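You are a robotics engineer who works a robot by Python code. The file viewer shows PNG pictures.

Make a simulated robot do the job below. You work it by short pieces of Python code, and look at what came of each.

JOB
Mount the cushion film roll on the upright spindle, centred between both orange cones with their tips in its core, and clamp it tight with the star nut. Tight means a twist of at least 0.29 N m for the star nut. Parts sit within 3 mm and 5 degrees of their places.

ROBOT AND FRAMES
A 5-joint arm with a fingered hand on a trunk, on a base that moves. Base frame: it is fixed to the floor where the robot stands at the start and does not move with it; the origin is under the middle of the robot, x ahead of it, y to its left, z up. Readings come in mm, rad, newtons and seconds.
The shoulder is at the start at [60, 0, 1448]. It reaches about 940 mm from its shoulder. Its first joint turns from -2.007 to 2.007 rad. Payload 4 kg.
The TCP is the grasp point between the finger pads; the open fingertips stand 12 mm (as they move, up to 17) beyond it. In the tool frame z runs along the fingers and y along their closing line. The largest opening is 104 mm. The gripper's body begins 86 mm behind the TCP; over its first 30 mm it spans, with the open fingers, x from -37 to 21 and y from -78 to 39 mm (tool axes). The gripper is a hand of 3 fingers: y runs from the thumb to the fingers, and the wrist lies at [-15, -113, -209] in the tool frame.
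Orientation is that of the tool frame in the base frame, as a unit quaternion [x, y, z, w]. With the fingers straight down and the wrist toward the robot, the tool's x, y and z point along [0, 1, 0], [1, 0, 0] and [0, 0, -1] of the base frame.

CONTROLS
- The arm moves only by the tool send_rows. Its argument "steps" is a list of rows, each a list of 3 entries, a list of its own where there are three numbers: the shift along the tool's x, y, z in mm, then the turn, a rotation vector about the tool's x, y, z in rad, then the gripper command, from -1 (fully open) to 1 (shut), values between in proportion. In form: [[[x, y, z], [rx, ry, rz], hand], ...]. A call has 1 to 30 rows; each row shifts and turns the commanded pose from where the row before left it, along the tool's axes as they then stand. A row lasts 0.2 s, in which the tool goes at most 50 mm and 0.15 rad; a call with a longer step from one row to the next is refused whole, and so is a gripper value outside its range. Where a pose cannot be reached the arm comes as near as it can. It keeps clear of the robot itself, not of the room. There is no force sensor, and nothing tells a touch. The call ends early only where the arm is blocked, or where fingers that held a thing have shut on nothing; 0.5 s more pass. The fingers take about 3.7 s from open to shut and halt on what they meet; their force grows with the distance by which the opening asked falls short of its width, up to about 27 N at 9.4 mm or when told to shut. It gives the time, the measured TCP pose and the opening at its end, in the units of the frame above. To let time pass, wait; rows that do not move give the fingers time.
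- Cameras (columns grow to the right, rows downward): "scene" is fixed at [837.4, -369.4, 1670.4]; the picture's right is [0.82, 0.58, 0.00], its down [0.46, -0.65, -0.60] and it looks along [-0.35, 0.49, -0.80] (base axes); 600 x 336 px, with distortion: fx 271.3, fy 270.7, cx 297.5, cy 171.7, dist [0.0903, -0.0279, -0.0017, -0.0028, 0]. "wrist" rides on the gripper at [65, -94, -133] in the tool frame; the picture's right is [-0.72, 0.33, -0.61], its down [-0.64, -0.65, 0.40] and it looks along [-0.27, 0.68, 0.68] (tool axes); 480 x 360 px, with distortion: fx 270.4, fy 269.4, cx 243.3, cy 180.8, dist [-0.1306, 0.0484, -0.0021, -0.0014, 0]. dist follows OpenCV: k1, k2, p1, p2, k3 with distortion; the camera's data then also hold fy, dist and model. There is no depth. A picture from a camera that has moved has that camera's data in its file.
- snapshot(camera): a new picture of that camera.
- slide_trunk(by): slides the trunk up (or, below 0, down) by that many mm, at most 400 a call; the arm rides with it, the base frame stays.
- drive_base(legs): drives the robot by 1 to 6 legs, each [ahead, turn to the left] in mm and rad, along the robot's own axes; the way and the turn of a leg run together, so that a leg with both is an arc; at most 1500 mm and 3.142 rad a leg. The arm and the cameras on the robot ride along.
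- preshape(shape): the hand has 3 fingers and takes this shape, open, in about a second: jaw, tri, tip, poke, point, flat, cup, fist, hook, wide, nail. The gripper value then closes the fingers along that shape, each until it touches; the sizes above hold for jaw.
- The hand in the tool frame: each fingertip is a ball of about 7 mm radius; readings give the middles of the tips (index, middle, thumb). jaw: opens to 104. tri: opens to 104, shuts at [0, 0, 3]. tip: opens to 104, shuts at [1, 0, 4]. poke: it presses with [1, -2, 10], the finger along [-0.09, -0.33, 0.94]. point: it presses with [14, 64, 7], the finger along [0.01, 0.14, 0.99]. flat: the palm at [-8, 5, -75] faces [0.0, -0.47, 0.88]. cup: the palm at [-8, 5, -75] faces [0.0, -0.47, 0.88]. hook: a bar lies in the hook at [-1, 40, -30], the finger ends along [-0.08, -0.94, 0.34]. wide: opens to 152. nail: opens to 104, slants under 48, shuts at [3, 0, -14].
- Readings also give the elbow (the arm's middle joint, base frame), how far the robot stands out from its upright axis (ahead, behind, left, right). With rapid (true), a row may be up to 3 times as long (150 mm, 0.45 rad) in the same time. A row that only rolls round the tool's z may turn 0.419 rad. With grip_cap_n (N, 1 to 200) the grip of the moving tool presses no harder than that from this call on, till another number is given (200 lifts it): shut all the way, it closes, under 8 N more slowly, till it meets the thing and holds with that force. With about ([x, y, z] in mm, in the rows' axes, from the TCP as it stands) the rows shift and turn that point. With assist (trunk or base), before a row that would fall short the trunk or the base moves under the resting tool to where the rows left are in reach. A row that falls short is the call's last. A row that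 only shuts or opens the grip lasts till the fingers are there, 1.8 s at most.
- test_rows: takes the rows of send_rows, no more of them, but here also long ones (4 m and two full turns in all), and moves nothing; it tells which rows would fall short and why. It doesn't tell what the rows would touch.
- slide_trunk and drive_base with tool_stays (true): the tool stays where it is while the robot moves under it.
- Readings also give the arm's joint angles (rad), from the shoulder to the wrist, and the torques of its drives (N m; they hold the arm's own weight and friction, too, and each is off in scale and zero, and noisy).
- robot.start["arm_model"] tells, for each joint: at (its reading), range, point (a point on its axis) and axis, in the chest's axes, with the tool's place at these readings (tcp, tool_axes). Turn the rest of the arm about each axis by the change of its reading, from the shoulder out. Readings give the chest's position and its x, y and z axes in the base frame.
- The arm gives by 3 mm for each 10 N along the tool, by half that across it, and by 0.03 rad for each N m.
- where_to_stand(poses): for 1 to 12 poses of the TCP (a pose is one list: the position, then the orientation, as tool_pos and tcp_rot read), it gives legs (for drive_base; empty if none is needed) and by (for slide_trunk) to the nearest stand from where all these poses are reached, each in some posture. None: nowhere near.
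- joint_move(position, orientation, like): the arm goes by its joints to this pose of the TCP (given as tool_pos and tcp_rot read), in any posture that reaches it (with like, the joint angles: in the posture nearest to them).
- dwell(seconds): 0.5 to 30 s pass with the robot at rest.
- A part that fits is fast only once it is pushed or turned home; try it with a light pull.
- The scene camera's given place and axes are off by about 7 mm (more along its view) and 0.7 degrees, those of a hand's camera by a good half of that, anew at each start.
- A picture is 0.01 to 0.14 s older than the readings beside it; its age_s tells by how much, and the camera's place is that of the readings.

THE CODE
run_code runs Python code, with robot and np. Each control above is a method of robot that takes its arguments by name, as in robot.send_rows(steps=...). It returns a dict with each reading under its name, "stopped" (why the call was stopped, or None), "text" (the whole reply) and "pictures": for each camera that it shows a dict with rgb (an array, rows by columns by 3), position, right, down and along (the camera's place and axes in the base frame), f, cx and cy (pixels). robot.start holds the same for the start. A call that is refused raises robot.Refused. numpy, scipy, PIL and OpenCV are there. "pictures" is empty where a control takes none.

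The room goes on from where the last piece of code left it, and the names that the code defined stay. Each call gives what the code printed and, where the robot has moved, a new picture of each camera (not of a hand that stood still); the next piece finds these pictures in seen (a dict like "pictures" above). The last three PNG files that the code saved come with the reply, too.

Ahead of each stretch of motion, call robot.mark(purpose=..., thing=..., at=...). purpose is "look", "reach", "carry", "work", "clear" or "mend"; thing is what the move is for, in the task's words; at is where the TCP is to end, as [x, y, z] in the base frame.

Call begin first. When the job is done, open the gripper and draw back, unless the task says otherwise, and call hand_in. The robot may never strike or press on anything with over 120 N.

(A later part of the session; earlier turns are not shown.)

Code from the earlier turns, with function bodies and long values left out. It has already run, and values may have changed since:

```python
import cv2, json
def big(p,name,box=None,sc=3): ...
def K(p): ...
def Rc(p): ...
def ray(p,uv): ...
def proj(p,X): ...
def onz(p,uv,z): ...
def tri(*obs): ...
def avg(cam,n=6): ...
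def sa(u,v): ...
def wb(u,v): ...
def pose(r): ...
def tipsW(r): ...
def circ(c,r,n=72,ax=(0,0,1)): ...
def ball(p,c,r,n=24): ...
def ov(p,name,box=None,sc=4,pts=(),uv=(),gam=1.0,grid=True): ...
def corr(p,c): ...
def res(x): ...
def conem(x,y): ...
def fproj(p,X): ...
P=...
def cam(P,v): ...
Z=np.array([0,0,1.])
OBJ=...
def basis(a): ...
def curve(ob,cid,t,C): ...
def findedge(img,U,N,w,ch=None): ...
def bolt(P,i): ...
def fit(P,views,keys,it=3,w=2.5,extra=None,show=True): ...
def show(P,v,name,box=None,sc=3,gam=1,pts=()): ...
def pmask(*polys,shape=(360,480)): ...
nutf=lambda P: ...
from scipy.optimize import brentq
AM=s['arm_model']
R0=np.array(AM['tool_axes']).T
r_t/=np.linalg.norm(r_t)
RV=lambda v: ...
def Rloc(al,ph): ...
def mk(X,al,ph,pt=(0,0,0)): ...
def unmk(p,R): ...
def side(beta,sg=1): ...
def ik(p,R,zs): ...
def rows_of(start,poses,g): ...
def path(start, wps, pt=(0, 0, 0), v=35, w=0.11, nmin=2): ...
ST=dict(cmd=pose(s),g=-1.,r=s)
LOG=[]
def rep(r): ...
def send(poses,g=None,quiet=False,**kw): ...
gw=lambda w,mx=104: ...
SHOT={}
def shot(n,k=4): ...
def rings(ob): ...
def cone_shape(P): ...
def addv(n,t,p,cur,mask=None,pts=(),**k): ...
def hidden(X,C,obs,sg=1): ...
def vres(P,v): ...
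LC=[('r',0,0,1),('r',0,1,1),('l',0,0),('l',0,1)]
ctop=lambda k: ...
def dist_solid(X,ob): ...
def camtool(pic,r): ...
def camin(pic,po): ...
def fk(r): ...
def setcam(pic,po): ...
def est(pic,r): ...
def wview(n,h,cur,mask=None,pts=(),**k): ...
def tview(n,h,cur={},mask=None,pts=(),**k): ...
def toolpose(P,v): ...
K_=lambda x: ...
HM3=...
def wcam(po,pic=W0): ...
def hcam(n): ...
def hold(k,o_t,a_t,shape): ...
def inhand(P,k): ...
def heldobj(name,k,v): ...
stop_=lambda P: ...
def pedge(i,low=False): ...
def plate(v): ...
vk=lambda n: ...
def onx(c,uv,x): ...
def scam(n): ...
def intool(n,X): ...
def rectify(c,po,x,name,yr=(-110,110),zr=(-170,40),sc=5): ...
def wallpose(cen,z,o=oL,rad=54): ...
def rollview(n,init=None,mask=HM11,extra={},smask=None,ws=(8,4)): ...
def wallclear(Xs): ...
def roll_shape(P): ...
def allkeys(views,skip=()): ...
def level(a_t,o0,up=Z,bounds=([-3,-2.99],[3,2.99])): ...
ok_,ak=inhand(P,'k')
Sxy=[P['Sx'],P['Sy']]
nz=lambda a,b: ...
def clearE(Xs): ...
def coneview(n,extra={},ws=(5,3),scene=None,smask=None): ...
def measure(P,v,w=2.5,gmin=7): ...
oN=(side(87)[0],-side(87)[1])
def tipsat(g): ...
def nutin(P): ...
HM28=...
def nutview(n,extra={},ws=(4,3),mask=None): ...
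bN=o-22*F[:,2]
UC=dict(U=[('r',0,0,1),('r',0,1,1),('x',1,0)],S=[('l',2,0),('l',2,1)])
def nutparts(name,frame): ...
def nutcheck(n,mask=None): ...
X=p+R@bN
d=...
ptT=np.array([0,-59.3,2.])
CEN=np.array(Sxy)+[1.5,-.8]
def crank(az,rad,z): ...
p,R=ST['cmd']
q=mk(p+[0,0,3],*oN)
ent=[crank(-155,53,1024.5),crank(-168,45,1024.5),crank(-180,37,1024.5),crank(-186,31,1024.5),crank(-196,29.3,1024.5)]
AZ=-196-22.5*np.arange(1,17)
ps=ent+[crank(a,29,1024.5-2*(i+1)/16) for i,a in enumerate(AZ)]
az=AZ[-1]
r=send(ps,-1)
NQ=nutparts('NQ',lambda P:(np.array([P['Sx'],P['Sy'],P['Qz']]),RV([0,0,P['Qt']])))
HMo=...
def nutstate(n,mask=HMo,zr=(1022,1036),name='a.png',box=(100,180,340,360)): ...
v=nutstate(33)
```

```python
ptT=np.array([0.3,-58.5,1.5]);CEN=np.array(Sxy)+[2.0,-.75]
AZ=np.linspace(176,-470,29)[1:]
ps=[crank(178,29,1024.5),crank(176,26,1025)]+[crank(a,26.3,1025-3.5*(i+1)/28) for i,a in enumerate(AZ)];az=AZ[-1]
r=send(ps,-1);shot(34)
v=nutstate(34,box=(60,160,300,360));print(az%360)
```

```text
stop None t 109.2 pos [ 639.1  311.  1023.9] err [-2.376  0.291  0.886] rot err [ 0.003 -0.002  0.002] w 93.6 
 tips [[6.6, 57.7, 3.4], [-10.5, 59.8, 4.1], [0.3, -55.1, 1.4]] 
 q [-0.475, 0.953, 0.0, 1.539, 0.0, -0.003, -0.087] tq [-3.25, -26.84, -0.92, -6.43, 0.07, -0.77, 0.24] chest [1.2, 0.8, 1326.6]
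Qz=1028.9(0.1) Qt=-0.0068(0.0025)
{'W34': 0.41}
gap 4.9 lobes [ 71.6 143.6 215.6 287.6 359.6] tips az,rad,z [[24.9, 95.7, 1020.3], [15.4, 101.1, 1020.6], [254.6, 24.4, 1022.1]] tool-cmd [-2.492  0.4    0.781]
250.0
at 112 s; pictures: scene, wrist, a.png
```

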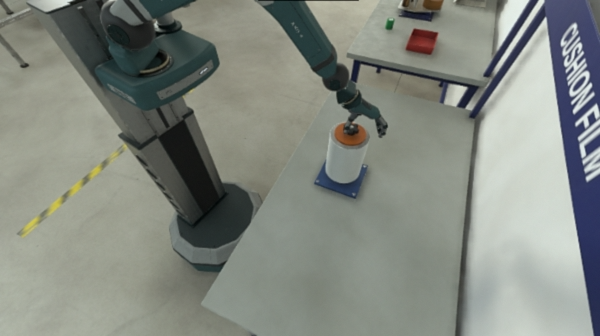

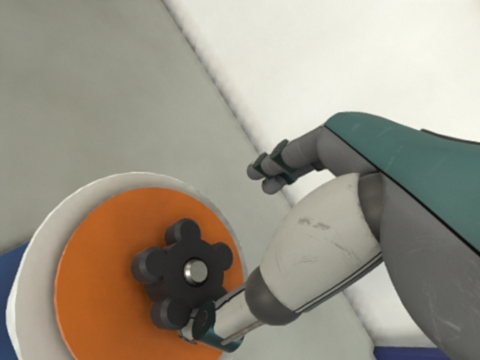

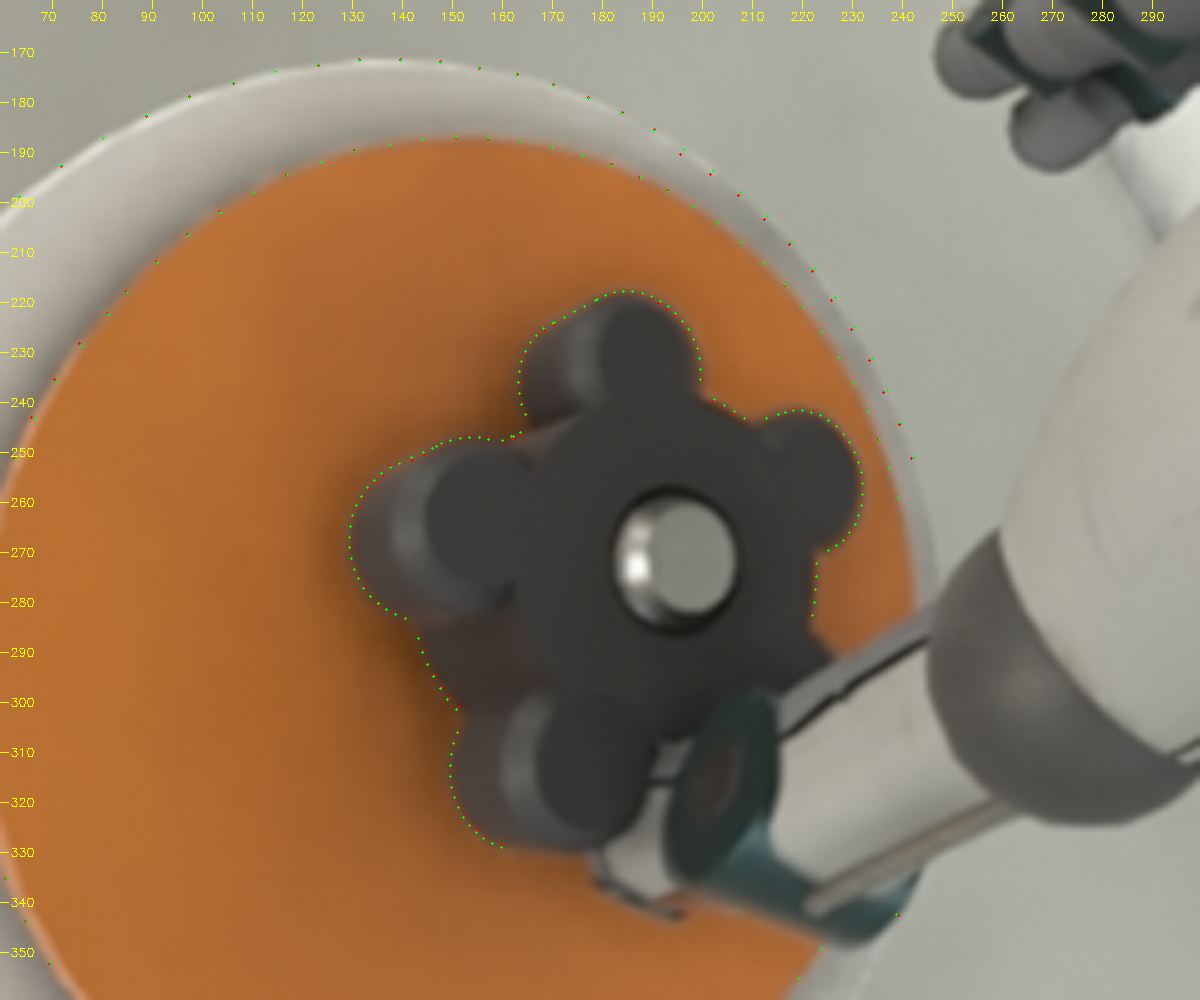

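```python
AZ=az-24*np.arange(1,31)
ps=[crank(a,26.6,1021.3-3.7*(i+1)/30) for i,a in enumerate(AZ)];az=AZ[-1]
r=send(ps,-1);shot(35)
v=nutstate(35,box=(60,160,300,360));print(az%360)
```

```text
stop None t 121.0 pos [ 640.6  311.1 1019.6] err [-0.784  0.69   0.486] rot err [ 0.001 -0.001  0.003] w 93.0 
 tips [[6.6, 57.7, 3.4], [-10.5, 59.8, 4.1], [-2.1, -54.9, 1.6]] 
 q [-0.475, 0.965, 0.0, 1.531, 0.0, -0.005, -0.087] tq [-2.92, -27.81, -0.9, -5.8, 0.06, -0.54, 0.23] chest [1.2, 0.9, 1326.6]
Qz=1025.6(0.1) Qt=-0.0166(0.0025)
{'W35': 0.42}
gap 1.6 lobes [ 71. 143. 215. 287. 359.] tips az,rad,z [[25.3, 95.8, 1016.0], [15.7, 101.1, 1016.3], [258.2, 25.4, 1018.1]] tool-cmd [-2.533  1.32   0.565]
250.0
at 124 s; pictures: scene, wrist, a.png
```

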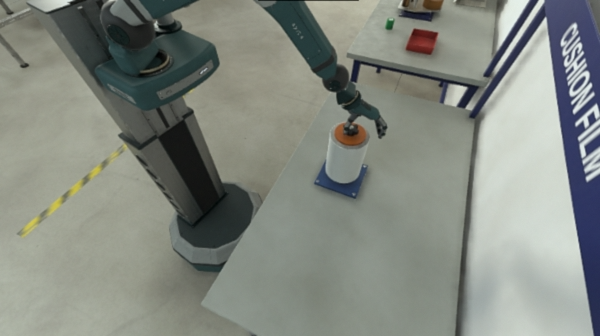

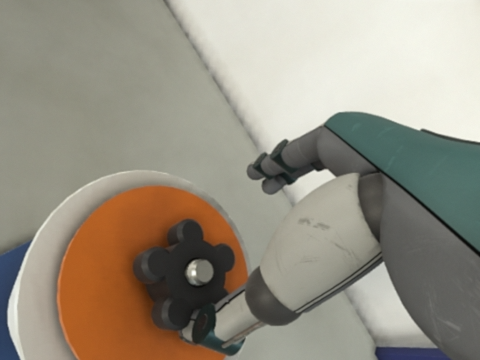

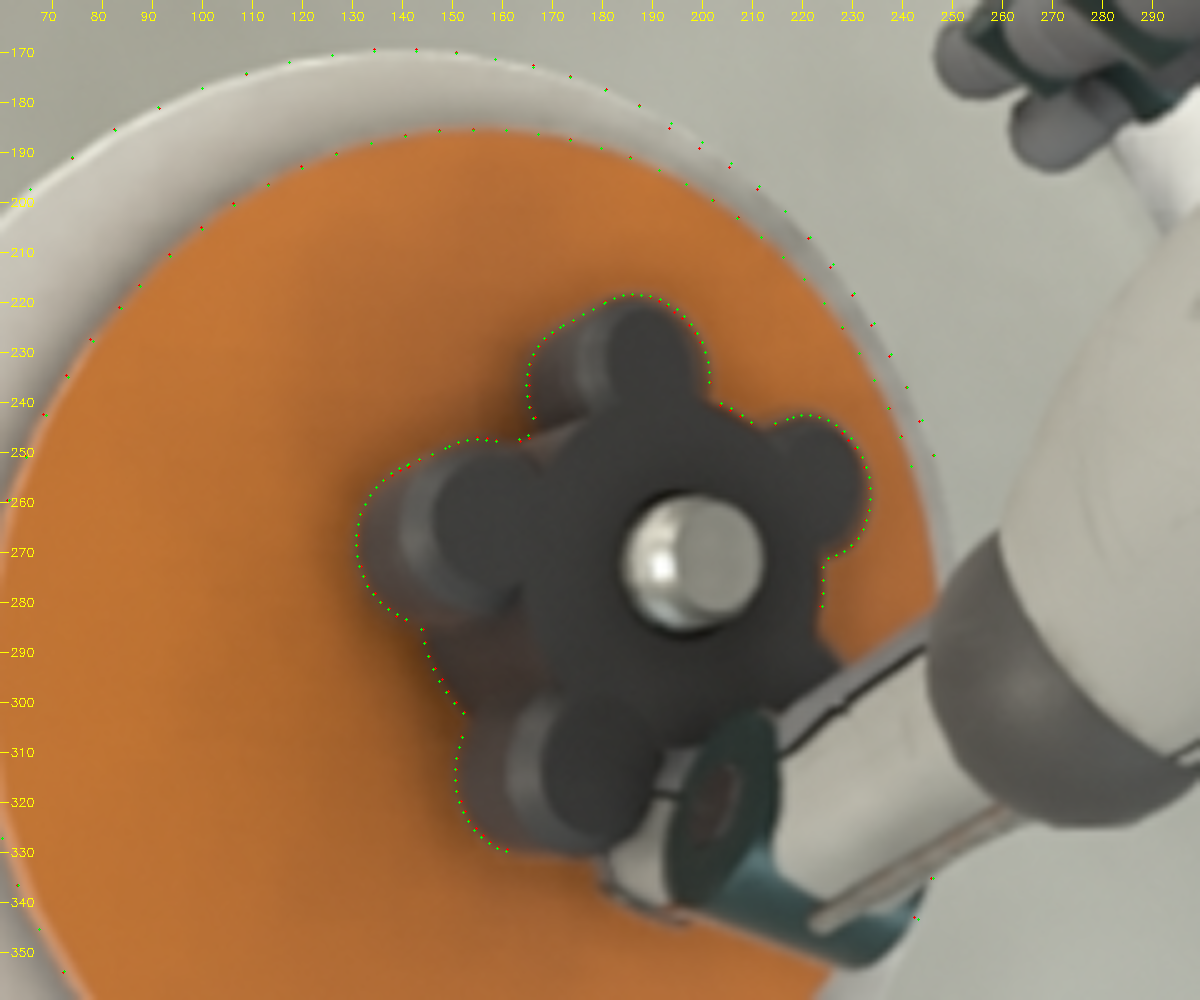

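```python
def jac(r,pt):
    q=r['joint angles'];Rr=np.eye(3);t=np.zeros(3);A=[];C=[]
    for j in (0,1,3,5,6):
        a=np.array(AM['axis'][j]);a/=np.linalg.norm(a);c=np.array(AM['point'][j]);A.append(Rr@a);C.append(Rr@c+t)
        M=RV(a*(q[j]-AM['at'][j]));t=t+Rr@(c-M@c);Rr=Rr@M
    Rt=Rr@R0;X=Rr@np.array(AM['tcp'])+t+Rt@np.array(pt)
    return np.array([np.cross(a,X-c) for a,c in zip(A,C)])/1000,np.array(A),np.array(C)/1000,Rt
def feats(r):
    J,A,C,Rt=jac(r,[0,0,0]);m=lambda j,v:np.cross(v,Z)@A[j]
    h=lambda j:[m(j,Rt@r_t)]
    return [[1],[1,m(1,C[2]-C[1]),m(1,C[3]-C[2])]+h(1),[1,m(2,C[3]-C[2])]+h(2),[1]+h(3)+[m(3,Rt[:,0]),m(3,Rt@np.cross(r_t,[1,0,0]))],[1,m(4,Rt[:,0]),m(4,Rt[:,1])]]
TQ=lambda r:np.array(r['joint torques'])[[0,1,3,5,6]]
free=[SHOT[n]['r'] for n in (0,1,2,3,9,13,14,20,21,26,27,29,30,31)]+[l[1] for l in LOG if l[1]['t'] in (22.7,98.0)]
GM=[];SG=[]
for j in range(5):
    A_=np.array([feats(x)[j] for x in free]);b=np.array([TQ(x)[j] for x in free]);co=np.linalg.lstsq(A_,b,rcond=None)[0];GM.append(co);SG.append(np.std(A_@co-b)*1.2)
SG=np.array(SG);print(SG,GM)
dtau=lambda r:TQ(r)-np.array([np.dot(f,c) for f,c in zip(feats(r),GM)])
for n in (16,17,18):
    x=SHOT[n]['r'];print('roll weight by joint',dtau(x)[1:4]/(jac(x,ok_+101*ak)[0]@Z)[1:4])
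def force(r,pt):
    J=jac(r,pt)[0];d=dtau(r);F=np.linalg.lstsq(J/SG[:,None],d/SG,rcond=None)[0];return F,d,J@F
def thumbstate(r):
    th=np.array(r['fingertips'][2]);p,R=pose(r);e=p+R@th-[*Sxy,0];F,d,fit_=force(r,th)
    print('cmd az %.0f thumb az %.1f rad %.1f z %.1f'%(az%360,np.degrees(np.arctan2(e[1],e[0]))%360,np.hypot(*e[:2]),e[2]),'tip',th,'F',F.round(1),'T %.3f'%(-(e[0]*F[1]-e[1]*F[0])/1000),'dtau',d.round(2),fit_.round(2),'err',(p-ST['cmd'][0]).round(1))
    return np.hypot(*F[:2]),np.linalg.norm(th-ptT)
thumbstate(SHOT[34]['r']);thumbstate(r)
zc=1017.3
for n in (6,3,2,2,2,2,2):
    AZ=az-22.5*np.arange(1,n+1);az=AZ[-1];zc=max(zc-.11*n,1016)
    r=send([crank(a,26.6,zc) for a in AZ],-1,quiet=True);f,dfl=thumbstate(r)
    if f>9 or dfl>7 or r['stopped']:break
shot(36);v=nutstate(36,zr=(1022,1028),box=(60,140,340,360))
```

```text
[0.465 0.365 0.317 0.089 0.041] [array([-0.047]), array([ 0.205, 65.655, 28.272,  2.047]), array([-1.031, 17.884,  1.027]), array([-0.126,  1.099,  0.141,  0.18 ]), array([-0.051,  0.066,  0.026])]
roll weight by joint [24.379 13.819 21.982]
roll weight by joint [24.156 16.003 22.664]
roll weight by joint [23.058 15.239 16.969]
cmd az 250 thumb az 254.8 rad 24.4 z 1022.3 tip [  0.3 -55.1   1.4] F [-1.9  3.3 -0.6] T 0.065 dtau [-3.2   0.69 -0.41  0.16  0.25] [-2.28  0.42  0.26  0.07  0.3 ] err [-2.3  0.6  4.8]
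cmd az 250 thumb az 262.2 rad 25.6 z 1018.0 tip [ -2.1 -54.9   1.6] F [-3.5  2.2  1.6] T 0.096 dtau [-2.87 -0.18  0.2   0.38  0.24] [-2.15 -0.31  0.51  0.35  0.28] err [-0.8  0.7  0.5]
cmd az 115 thumb az 114.2 rad 33.3 z 1019.7 tip [  5.9 -57.1   0.4] F [ 3.2 -2.1 -0. ] T 0.067 dtau [ 3.06 -0.61 -0.37 -0.37 -0.21] [ 2.15 -0.48 -0.73 -0.34 -0.26] err [-2.3  1.5  2.3]
cmd az 48 thumb az 31.2 rad 33.9 z 1019.7 tip [ -2.9 -52.6   1.8] F [-1.1 -1.7 -1.1] T 0.029 dtau [-0.11  1.38  0.88  0.48 -0.13] [ 0.59  1.26  1.15  0.45 -0.08] err [ 2.7 -2.3  3.6]
cmd az 2 thumb az 12.3 rad 36.5 z 1017.7 tip [  1.8 -48.6   2.5] F [-3.1 -3.4 -2. ] T 0.096 dtau [ 0.65  2.94  1.86  1.12 -0.19] [ 0.98  2.61  2.55  1.03 -0.17] err [-0.6  1.   2.9]
Qz=1026.6(0.5) Qt=0.2400(0.0079)
{'W36': 0.4}
gap 2.6 lobes [ 13.8  85.8 157.8 229.8 301.8] tips az,rad,z [[28.9, 141.1, 1015.6], [22.2, 145.1, 1015.8], [12.7, 36.7, 1016.3]] tool-cmd [-0.564  1.385  1.458]
at 134 s; pictures: scene, wrist, a.png
```

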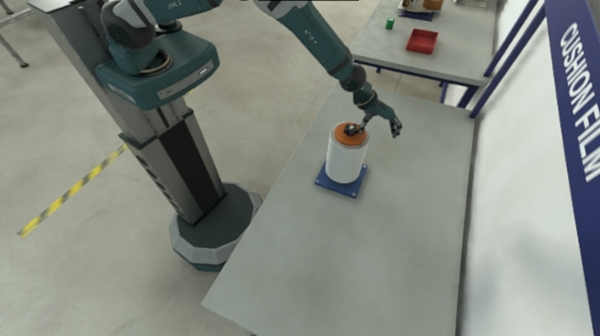

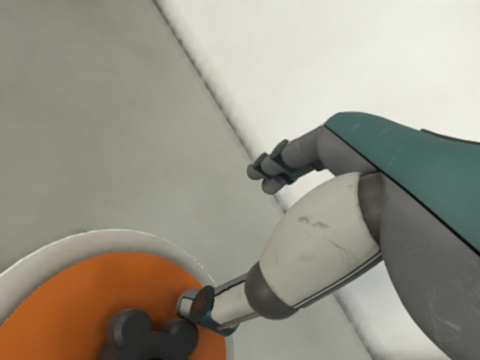

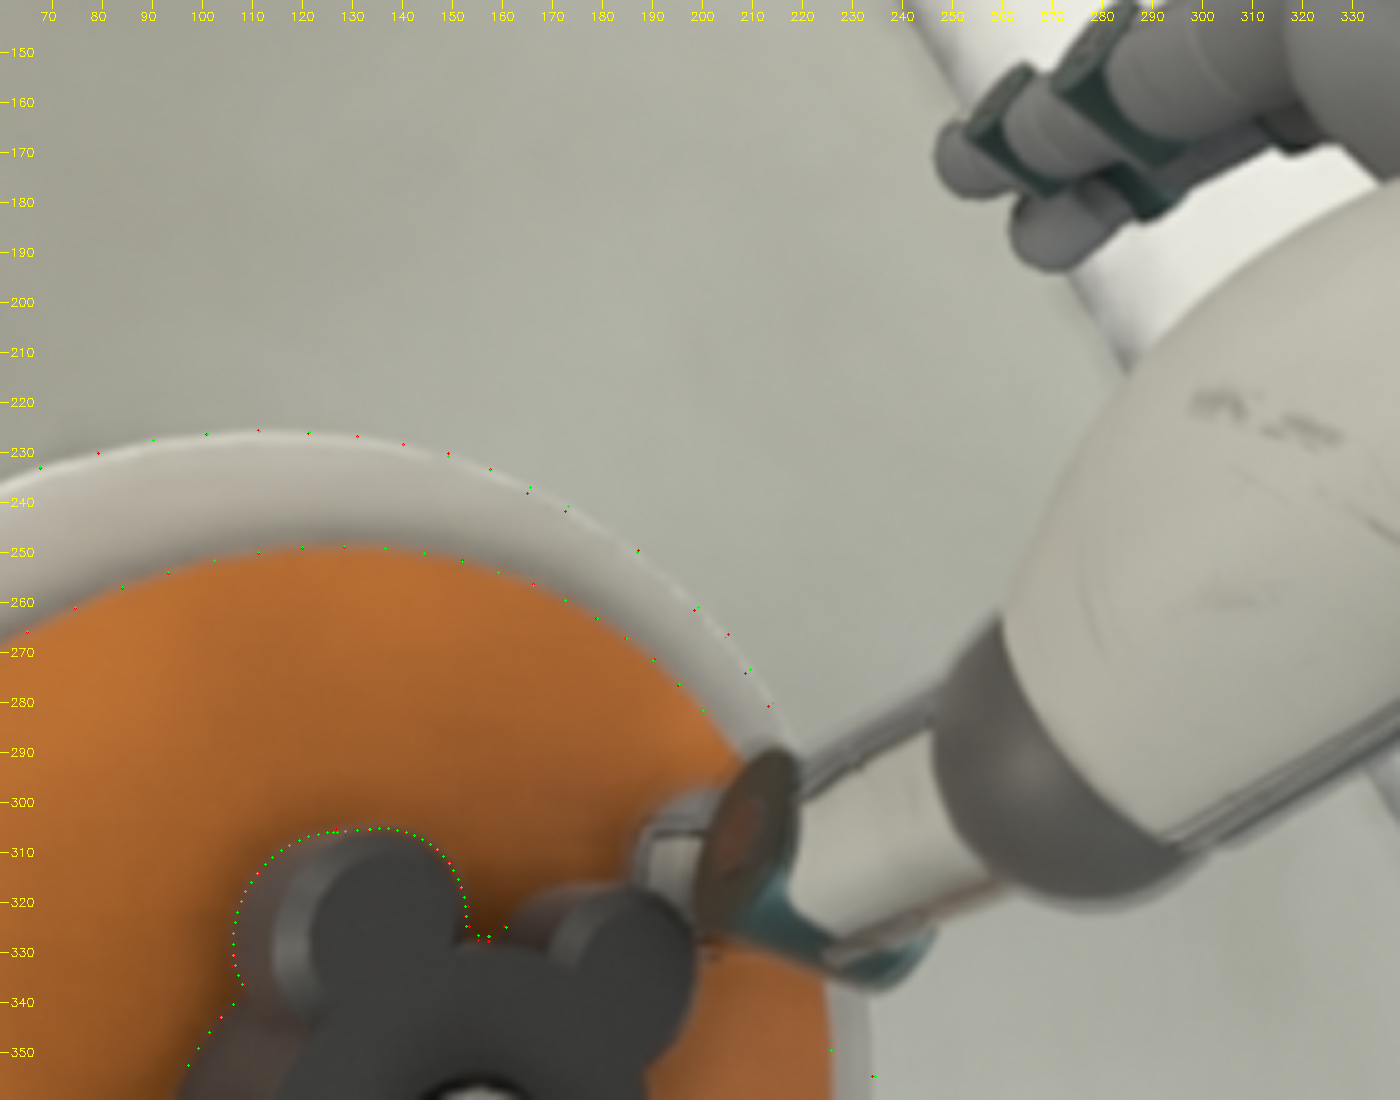

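```python
a=robot.snapshot(camera='wrist')['pictures']['wrist'];b=robot.snapshot(camera='wrist')['pictures']['wrist']
print(np.abs(a['rgb'].astype(float)-b['rgb'])[280:,170:260].mean(),a['position'],b['position'],SHOT[36]['w']['position'])
ov(b,'a.png',(80,240,320,360),5,gam=.8)
c=scam(36);c['rgb']=avg('scene',4)['rgb'];P['Qz']=1024.5
ov(c,'b.png',(325,100,385,150),16,[np.vstack([rings(OBJ[n](P))[::3] for n in NQ])],gam=.7)
```

```text
2.6397685185185185 [ 557.5  348.4 1149.3] [ 557.5  348.4 1149.2] [ 557.   348.6 1147.2]
at 138 s; pictures: a.png, b.png
```

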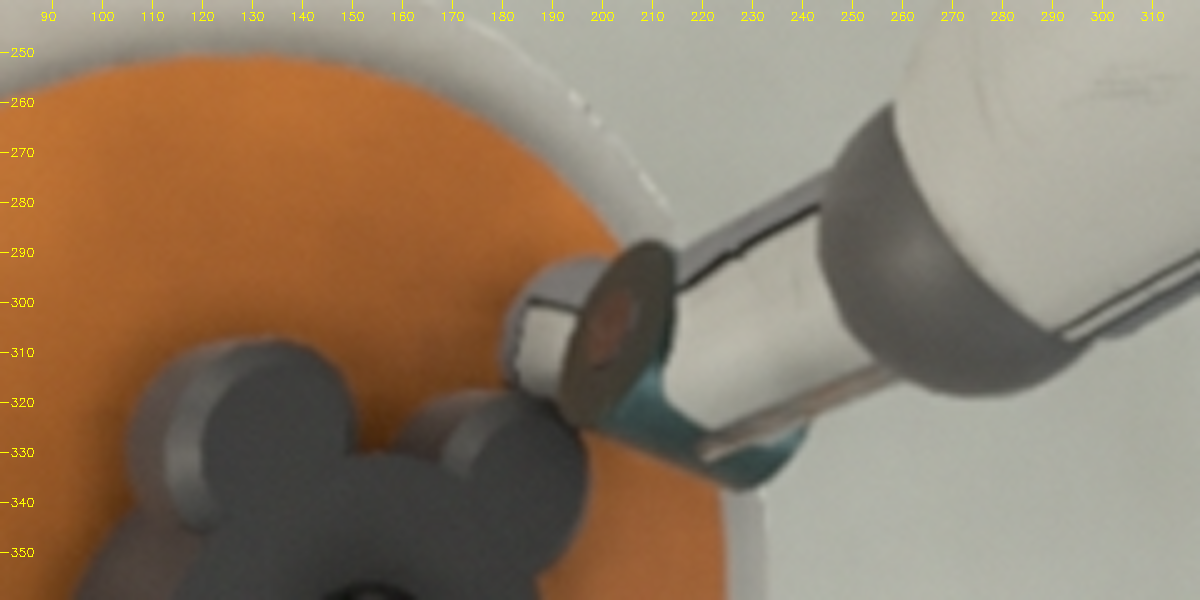

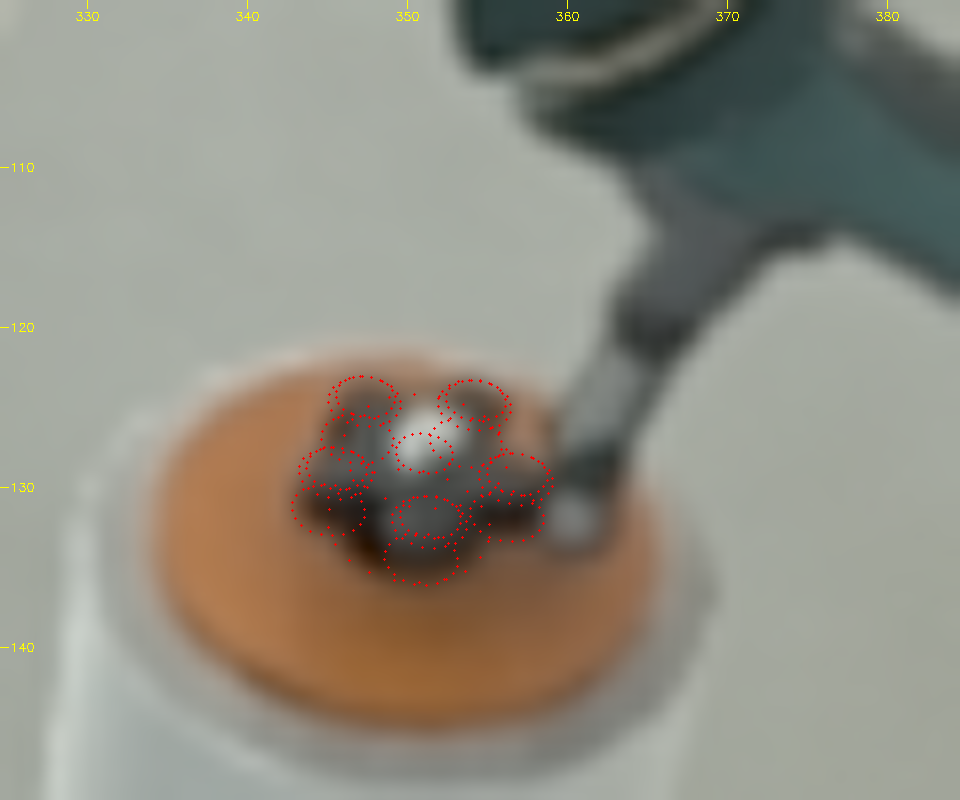

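```python
ptG=np.array([-1.2,-1.2,3.5])
def hor(ph):
    # pitch that keeps the closing line level for this roll
    return brentq(lambda al:Rloc(al,ph)[2,1],-.5,1.5),ph
def yaz(ph):
    R=mk([*Sxy,1017],*hor(ph),ptG)[1];return np.degrees(np.arctan2(R[1,1],R[0,1]))
def twist(yaw,z=1017.0): return mk([*CEN,z],*hor(brentq(lambda f:yaz(f)-yaw,-1.2,1.2)),ptG)
g0=twist(52);o0=unmk(*g0)[:2];print(o0)
Xe=g0[0]+g0[1]@ptT
def cp(a,rad,f,z=1017.5): return [CEN[0]+rad*np.cos(np.radians(a)),CEN[1]+rad*np.sin(np.radians(a)),z,*hor(oN[1]+f*(o0[1]-oN[1]))]
ps=path(ST['cmd'],[cp(0,44,0.02),cp(-35,50,.25),cp(-70,53,.55),cp(-100,56,.8),[*Xe,*o0]],ptT,v=18)
tp=np.array([[6,58,3.4],[-10.5,59,4],[0,-59,1]])
print(np.array([np.r_[np.linalg.norm((tp@R.T+p)[:,:2]-CEN,axis=1),(tp@R.T+p)[:,2]] for p,R in ps]).round())
robot.mark(purpose='reach',thing='star nut',at=g0[0].tolist())
r=send(ps+[g0],[-1]*len(ps)+[gw(68)]);shot(37)
v=nutstate(37,HM3,zr=(1022,1028),box=(100,140,340,360))
```

```text
(np.float64(0.8652971128138306), np.float64(-0.48489564934326695))
[[ 145.  149.   33. 1014. 1015. 1017.]
 [ 154.  158.   44. 1015. 1016. 1018.]
 [ 145.  151.   47. 1015. 1016. 1018.]
 [ 132.  139.   52. 1015. 1017. 1018.]
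 [ 113.  121.   53. 1015. 1017. 1018.]
 [  94.  102.   54. 1014. 1017. 1018.]
 [  76.   84.   56. 1014. 1018. 1018.]
 [  63.   69.   58. 1014. 1018. 1018.]
 [  60.   62.   58. 1015. 1019. 1019.]
 [  60.   61.   58. 1015. 1019. 1019.]]
stop None t 141.6 pos [ 598.   306.8 1022.1] err [-1.246 -0.948  2.126] rot err [-0.    -0.001  0.   ] w 70.5 
 tips [[5.6, 42.1, 4.1], [-10.7, 41.6, 3.9], [-0.1, -42.0, 3.5]] 
 q [-0.524, 0.885, 0.0, 1.733, 0.0, -0.183, -0.487] tq [-0.33, -25.52, -0.81, -5.44, -0.01, -0.91, 0.01] chest [0.4, 0.5, 1327.9]
Qz=1024.9(0.1) Qt=0.2174(0.0041)
{'W37': 0.38}
gap 0.9 lobes [ 12.5  84.5 156.5 228.5 300.5] tips az,rad,z [[58.1, 44.2, 1015.5], [38.0, 44.7, 1020.6], [232.5, 40.2, 1017.6]] tool-cmd [-0.444  0.302  1.043]
at 142 s; pictures: scene, wrist, a.png
```

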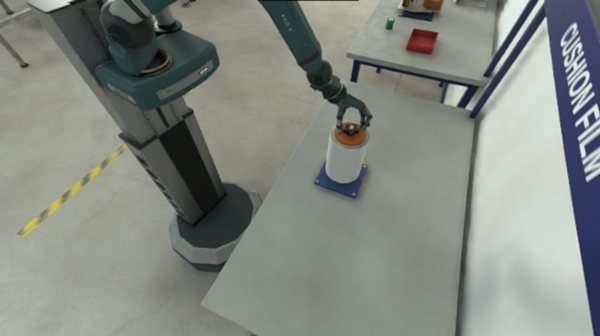

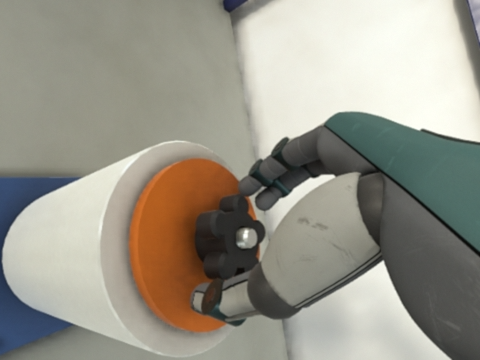

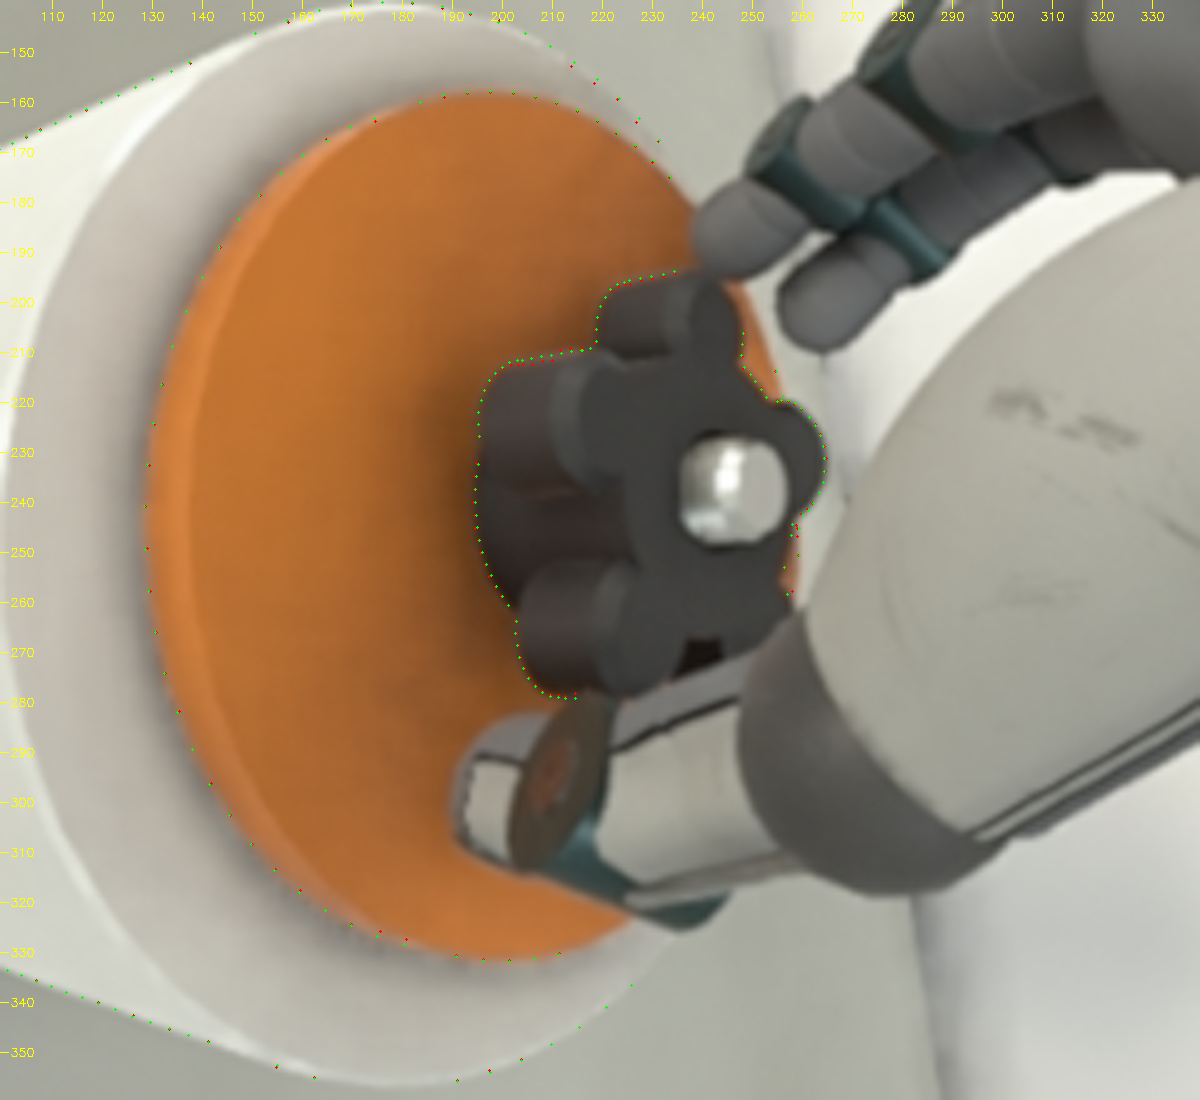

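```python
CEN=np.array(Sxy)+[.6,-.3];ptG=np.array([-1.2,1.8,3.5])
robot.mark(purpose='work',thing='star nut',at=twist(4)[0].tolist())
q=twist(51,1016.8)
r=send([q,q,q],[gw(62),1,1],grip_cap_n=200);print(dtau(r));rg=r
yaw=28
r=send([twist(y,1016.8) for y in (48,43,38,33,yaw)],1);shot(38);print(dtau(r))
v=nutstate(38,HM28,zr=(1022,1028),box=(100,140,340,360))
```

```text
stop None t 143.5 pos [ 596.6  306.4 1021.5] err [0.577 0.541 1.698] rot err [ 0.    -0.005 -0.   ] w 42.4 
 tips [[4.6, 28.6, 3.9], [-10.4, 29.4, 3.9], [0.7, -31.1, 2.8]] 
 q [-0.522, 0.88, 0.0, 1.744, 0.0, -0.187, -0.468] tq [1.04, -25.79, -0.24, -4.99, 0.04, -0.46, -0.09] chest [0.5, 1.1, 1327.9]
[ 1.087 -0.053  0.426  0.452 -0.084]
stop None t 145.0 pos [ 595.6  312.8 1022. ] err [-1.091  6.703  1.695] rot err [ 0.001 -0.01   0.01 ] w 36.4 
 tips [[4.7, 23.3, 2.2], [-10.7, 29.4, 4.4], [0.6, -22.0, 2.8]] 
 q [-0.501, 0.885, 0.0, 1.709, 0.0, -0.106, 0.005] tq [5.58, -23.86, -0.53, -2.59, 0.06, 1.01, 0.04] chest [1.4, 1.4, 1326.7]
[5.627 2.1   2.939 1.948 0.051]
Qz=1025.0(0.2) Qt=0.1701(0.0048)
{'W38': 0.31}
gap 1.0 lobes [  9.7  81.7 153.7 225.7 297.7] tips az,rad,z [[53.6, 27.1, 1019.8], [21.2, 30.9, 1017.6], [188.8, 22.0, 1018.7]] tool-cmd [-0.593  6.674  1.448]
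at 145 s; pictures: scene, wrist, a.png
```

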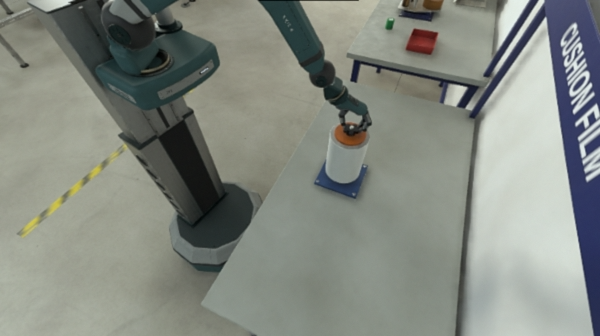

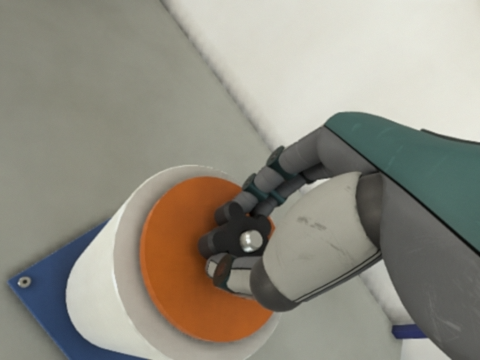

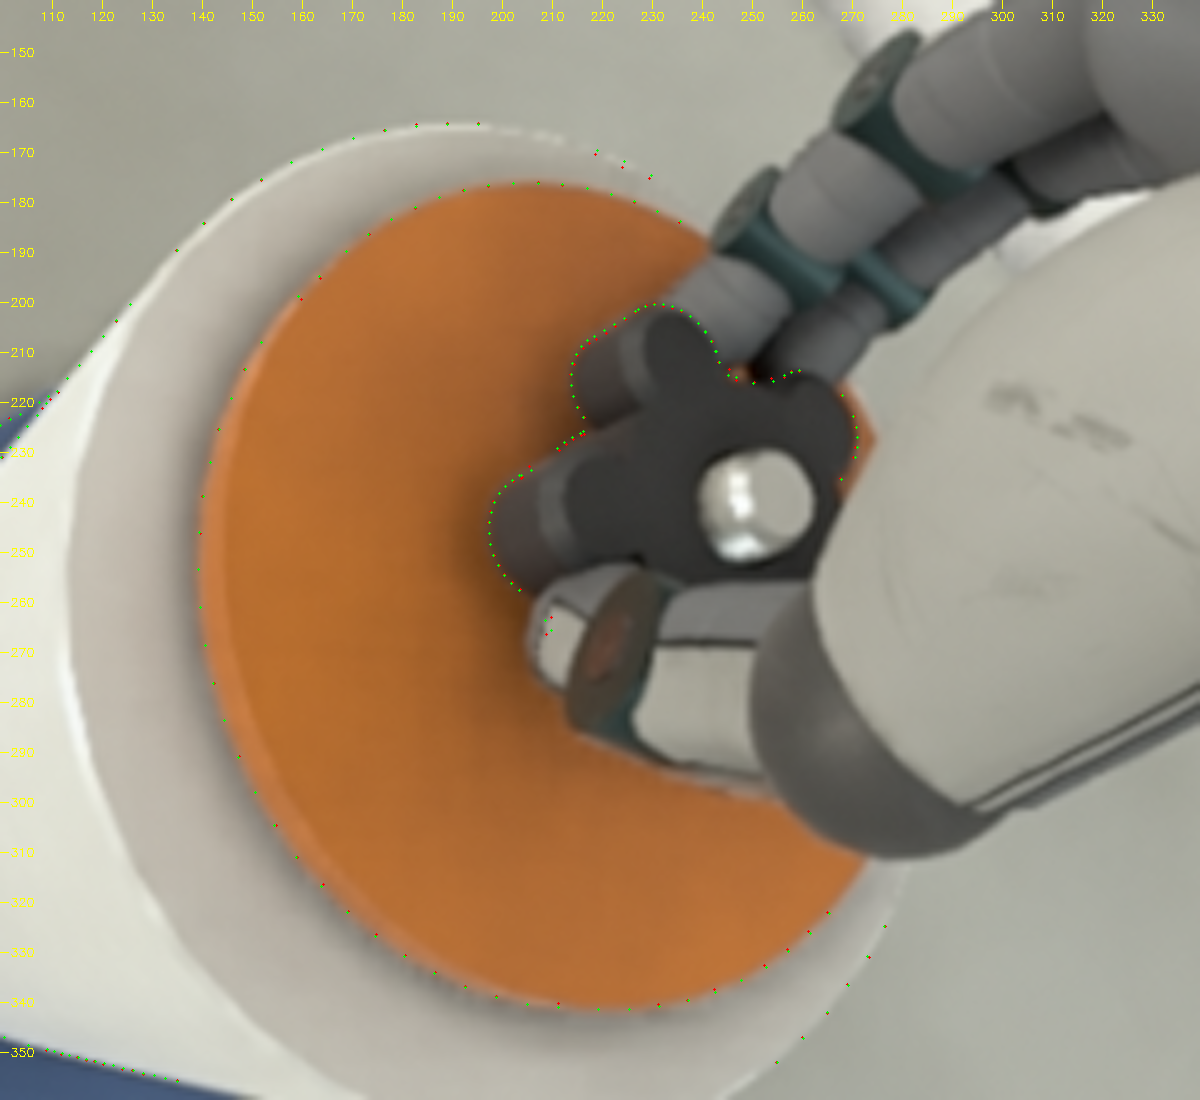

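```python
SCL=np.array([1.15,1.22,.78,1.13,1.0])
def wrench(r,cmd):
    p,R=pose(r);pt=R.T@(np.array([*Sxy,1018])-p);J,A,C,Rt=jac(r,pt);y=R[:,1]*[1,1,0];x=np.cross(Z,y)
    sg=np.array([.7,.8,.5,.13,.05]);H=np.vstack([np.c_[J,A]*(SCL/sg)[:,None],np.r_[0,0,0,y]/.1,np.r_[0,0,0,x]/.3])
    w=np.linalg.lstsq(H,np.r_[dtau(r)/sg,0,0],rcond=None)[0];sd=np.sqrt(np.linalg.inv(H.T@H)[5,5])
    print('F',w[:3].round(1),'cw twist %.2f +- %.2f'%(-w[5],sd),'dtau',dtau(r).round(2),'roll lag %.4f'%(unmk(*cmd)[1]-r['joint angles'][6]))
    return -w[5]
for n in (30,31,34,35,37,38): wrench(SHOT[n]['r'],SHOT[n]['cmd'])
ps=[]
for y,py in ((24,1),(19,0),(14,-1),(10,-2)):
    ptG=np.array([-1.2,py,3.5]);ps.append(twist(y,1017.2))
yaw=10;r=send(ps,1);shot(39);wrench(r,ST['cmd'])
HM39=HM28|pmask([(202,262),(210,252),(262,252),(262,300),(202,290)])
v=nutstate(39,HM39,zr=(1022,1028),box=(100,140,340,360))
```

```text
F [ 0.4  0.6 -0.1] cw twist -0.01 +- 0.11 dtau [-0.26 -0.09 -0.34 -0.11  0.02] roll lag -0.0008
F [ 0.5  0.1 -0.4] cw twist -0.06 +- 0.11 dtau [ 0.05  0.15 -0.1  -0.05 -0.05] roll lag -0.0008
F [-1.6  4.1 -0.6] cw twist -0.07 +- 0.12 dtau [-3.2   0.69 -0.41  0.16  0.25] roll lag 0.0002
F [-3.4  2.7  1.3] cw twist -0.02 +- 0.12 dtau [-2.87 -0.18  0.2   0.38  0.24] roll lag 0.0002
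F [ 0.1  0.5 -0.6] cw twist 0.00 +- 0.13 dtau [-0.28  0.33  0.01  0.    0.02] roll lag 0.0021
F [ -4.3 -10.7   1.7] cw twist 0.48 +- 0.10 dtau [5.63 2.1  2.94 1.95 0.05] roll lag 0.0021
stop None t 146.4 pos [ 597.8  310.1 1021.9] err [-2.945  3.51   1.017] rot err [ 0.003 -0.007  0.008] w 35.4 
 tips [[5.7, 18.2, 1.7], [-11.1, 30.9, 4.7], [-1.5, -23.4, 1.6]] 
 q [-0.48, 0.885, 0.0, 1.747, 0.0, -0.18, 0.377] tq [0.46, -23.21, -0.78, -4.07, 0.08, 0.15, 0.3] chest [0.7, 1.2, 1327.8]
F [-2.8 -1.5 -1.5] cw twist 0.48 +- 0.13 dtau [0.51 2.5  1.29 1.14 0.32] roll lag 0.0003
Qz=1024.8(0.2) Qt=0.0898(0.0046)
{'W39': 0.3}
gap 0.8 lobes [  5.1  77.1 149.1 221.1 293.1] tips az,rad,z [[38.7, 22.2, 1022.2], [1.4, 32.8, 1015.5], [181.5, 22.3, 1020.3]] tool-cmd [-1.958  4.355  1.499]
at 146 s; pictures: scene, wrist, a.png
```

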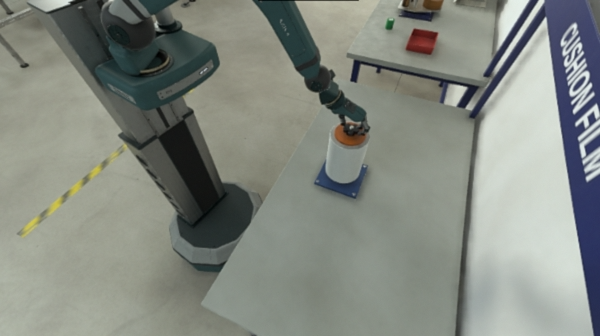

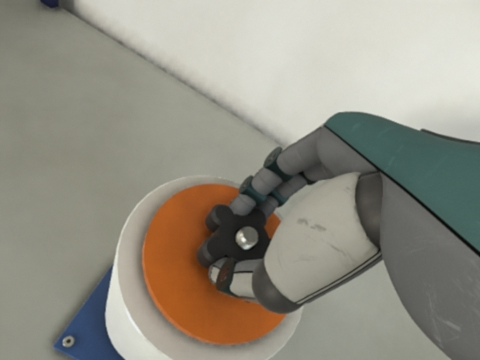

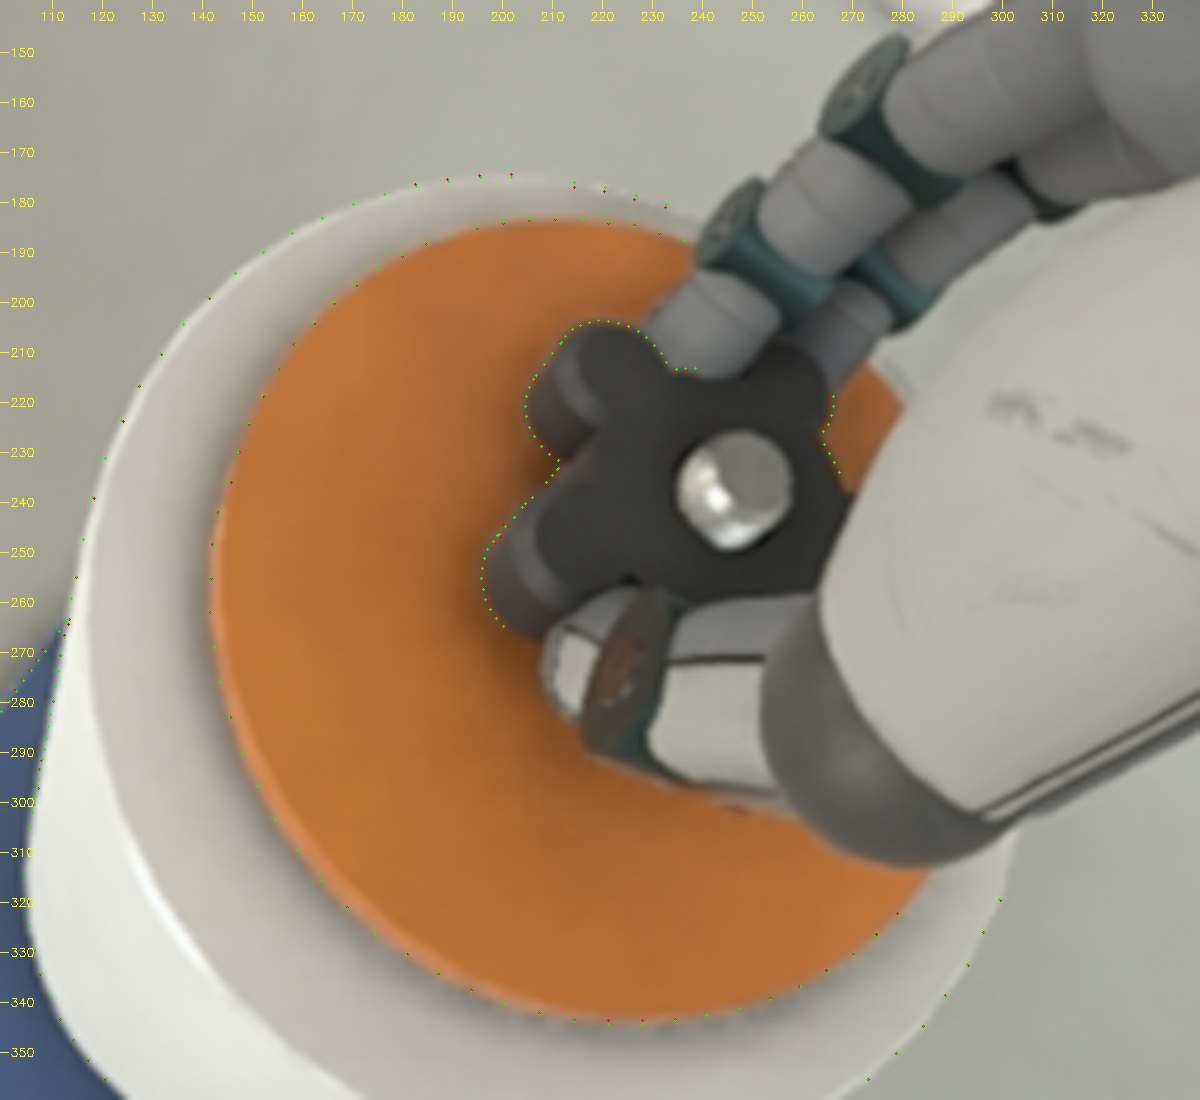

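```python
ptG=np.array([-2.2,-2,3.5]);yaw=3
r=send([twist(6.5,1016.6),twist(yaw,1016)],1);shot(40);wrench(r,ST['cmd'])
v=nutstate(40,HM39,zr=(1022,1028),box=(100,140,340,360))
```

```text
stop None t 147.3 pos [ 598.   310.2 1022. ] err [-2.787  3.291  1.968] rot err [-0.004 -0.01   0.016] w 35.3 
 tips [[5.7, 17.7, 3.2], [-11.1, 30.9, 4.7], [-3.1, -23.5, 2.5]] 
 q [-0.473, 0.887, 0.0, 1.78, 0.0, -0.25, 0.515] tq [1.15, -22.2, -0.85, -3.17, 0.03, -0.04, 0.55] chest [0.4, 0.9, 1327.8]
F [-2.4 -1.5 -3.1] cw twist 0.95 +- 0.16 dtau [1.2  3.3  2.04 0.98 0.57] roll lag 0.0143
Qz=1024.7(0.2) Qt=0.0070(0.0045)
{'W40': 0.39}
gap 0.7 lobes [  0.4  72.4 144.4 216.4 288.4] tips az,rad,z [[34.9, 21.9, 1021.5], [356.6, 32.3, 1014.8], [177.1, 22.5, 1019.0]] tool-cmd [-1.797  4.189  2.519]
at 147 s; pictures: scene, wrist, a.png
```

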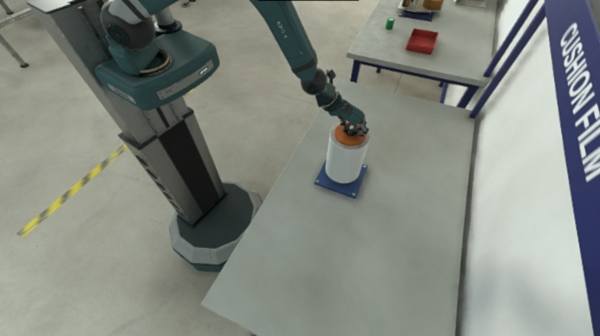

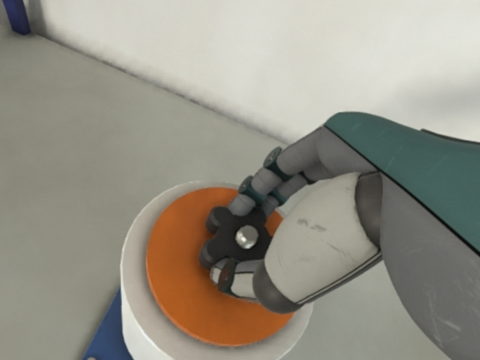

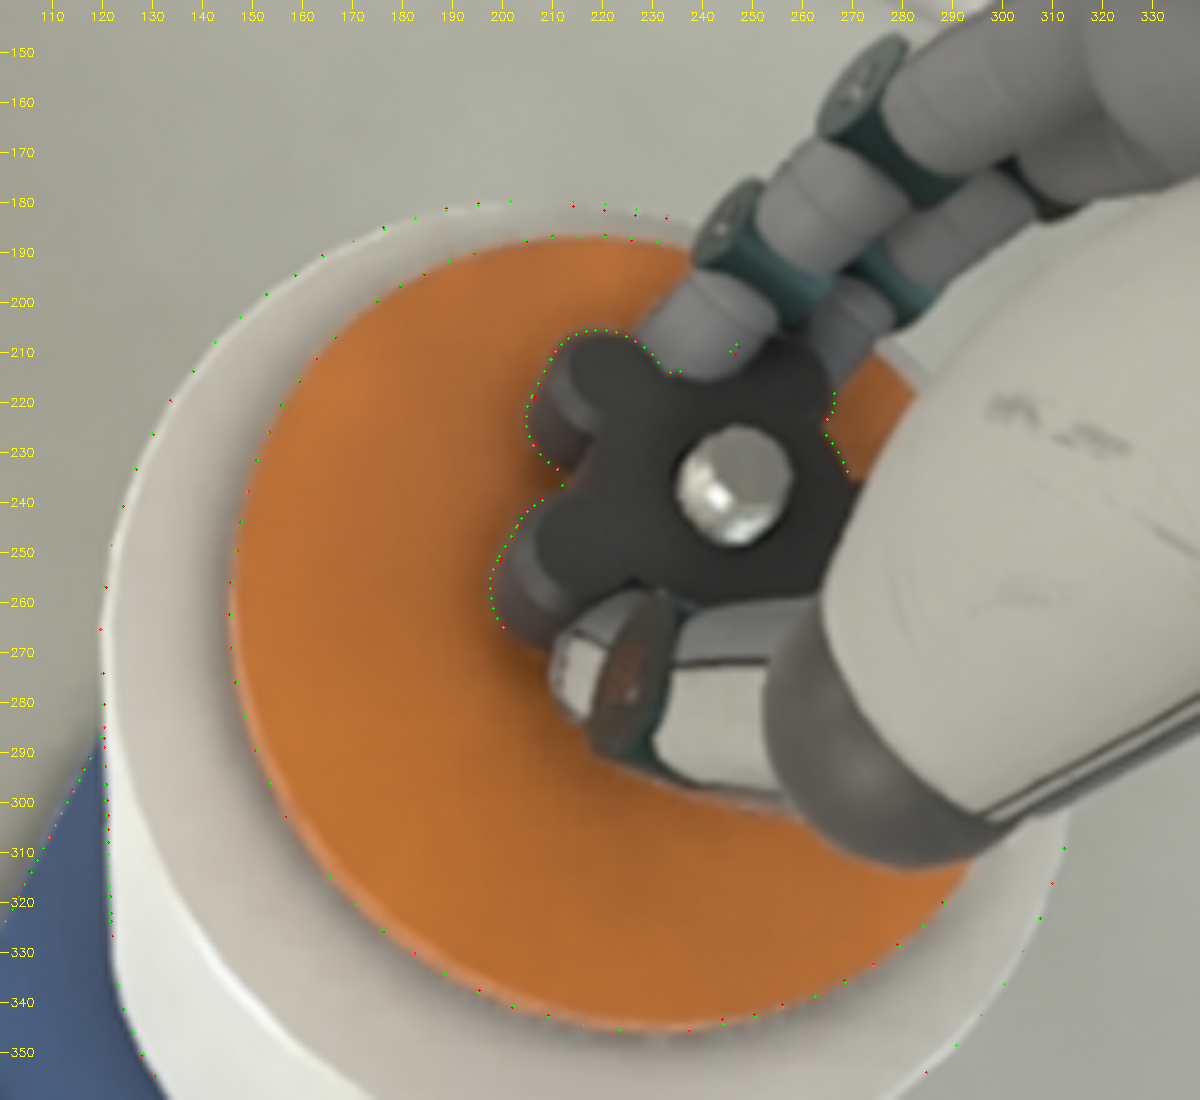

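```python
yaw=-2
r=send([twist(yaw,1016)],1);shot(41);wrench(r,ST['cmd'])
v=nutstate(41,HM39,zr=(1022,1028),box=(100,140,340,360))
```

```text
stop None t 147.9 pos [ 598.2  309.8 1022.2] err [-2.655  3.404  2.106] rot err [-0.005 -0.014  0.015] w 35.0 
 tips [[6.6, 17.2, 3.3], [-11.1, 30.9, 4.7], [-3.1, -23.5, 2.5]] 
 q [-0.469, 0.89, 0.0, 1.813, 0.0, -0.326, 0.628] tq [1.94, -22.35, -0.78, -3.29, 0.06, 0.17, 0.52] chest [0.6, 0.8, 1327.7]
F [-2.5 -2.9 -2. ] cw twist 0.93 +- 0.18 dtau [1.99 2.94 1.75 1.22 0.54] roll lag 0.0129
Qz=1024.8(0.2) Qt=1.1726(0.0045)
{'W41': 0.36}
gap 0.8 lobes [ 67.2 139.2 211.2 283.2 355.2] tips az,rad,z [[31.8, 21.7, 1022.8], [352.0, 32.2, 1014.5], [172.3, 22.6, 1019.0]] tool-cmd [-1.555  4.188  2.78 ]
at 148 s; pictures: scene, wrist, a.png
```

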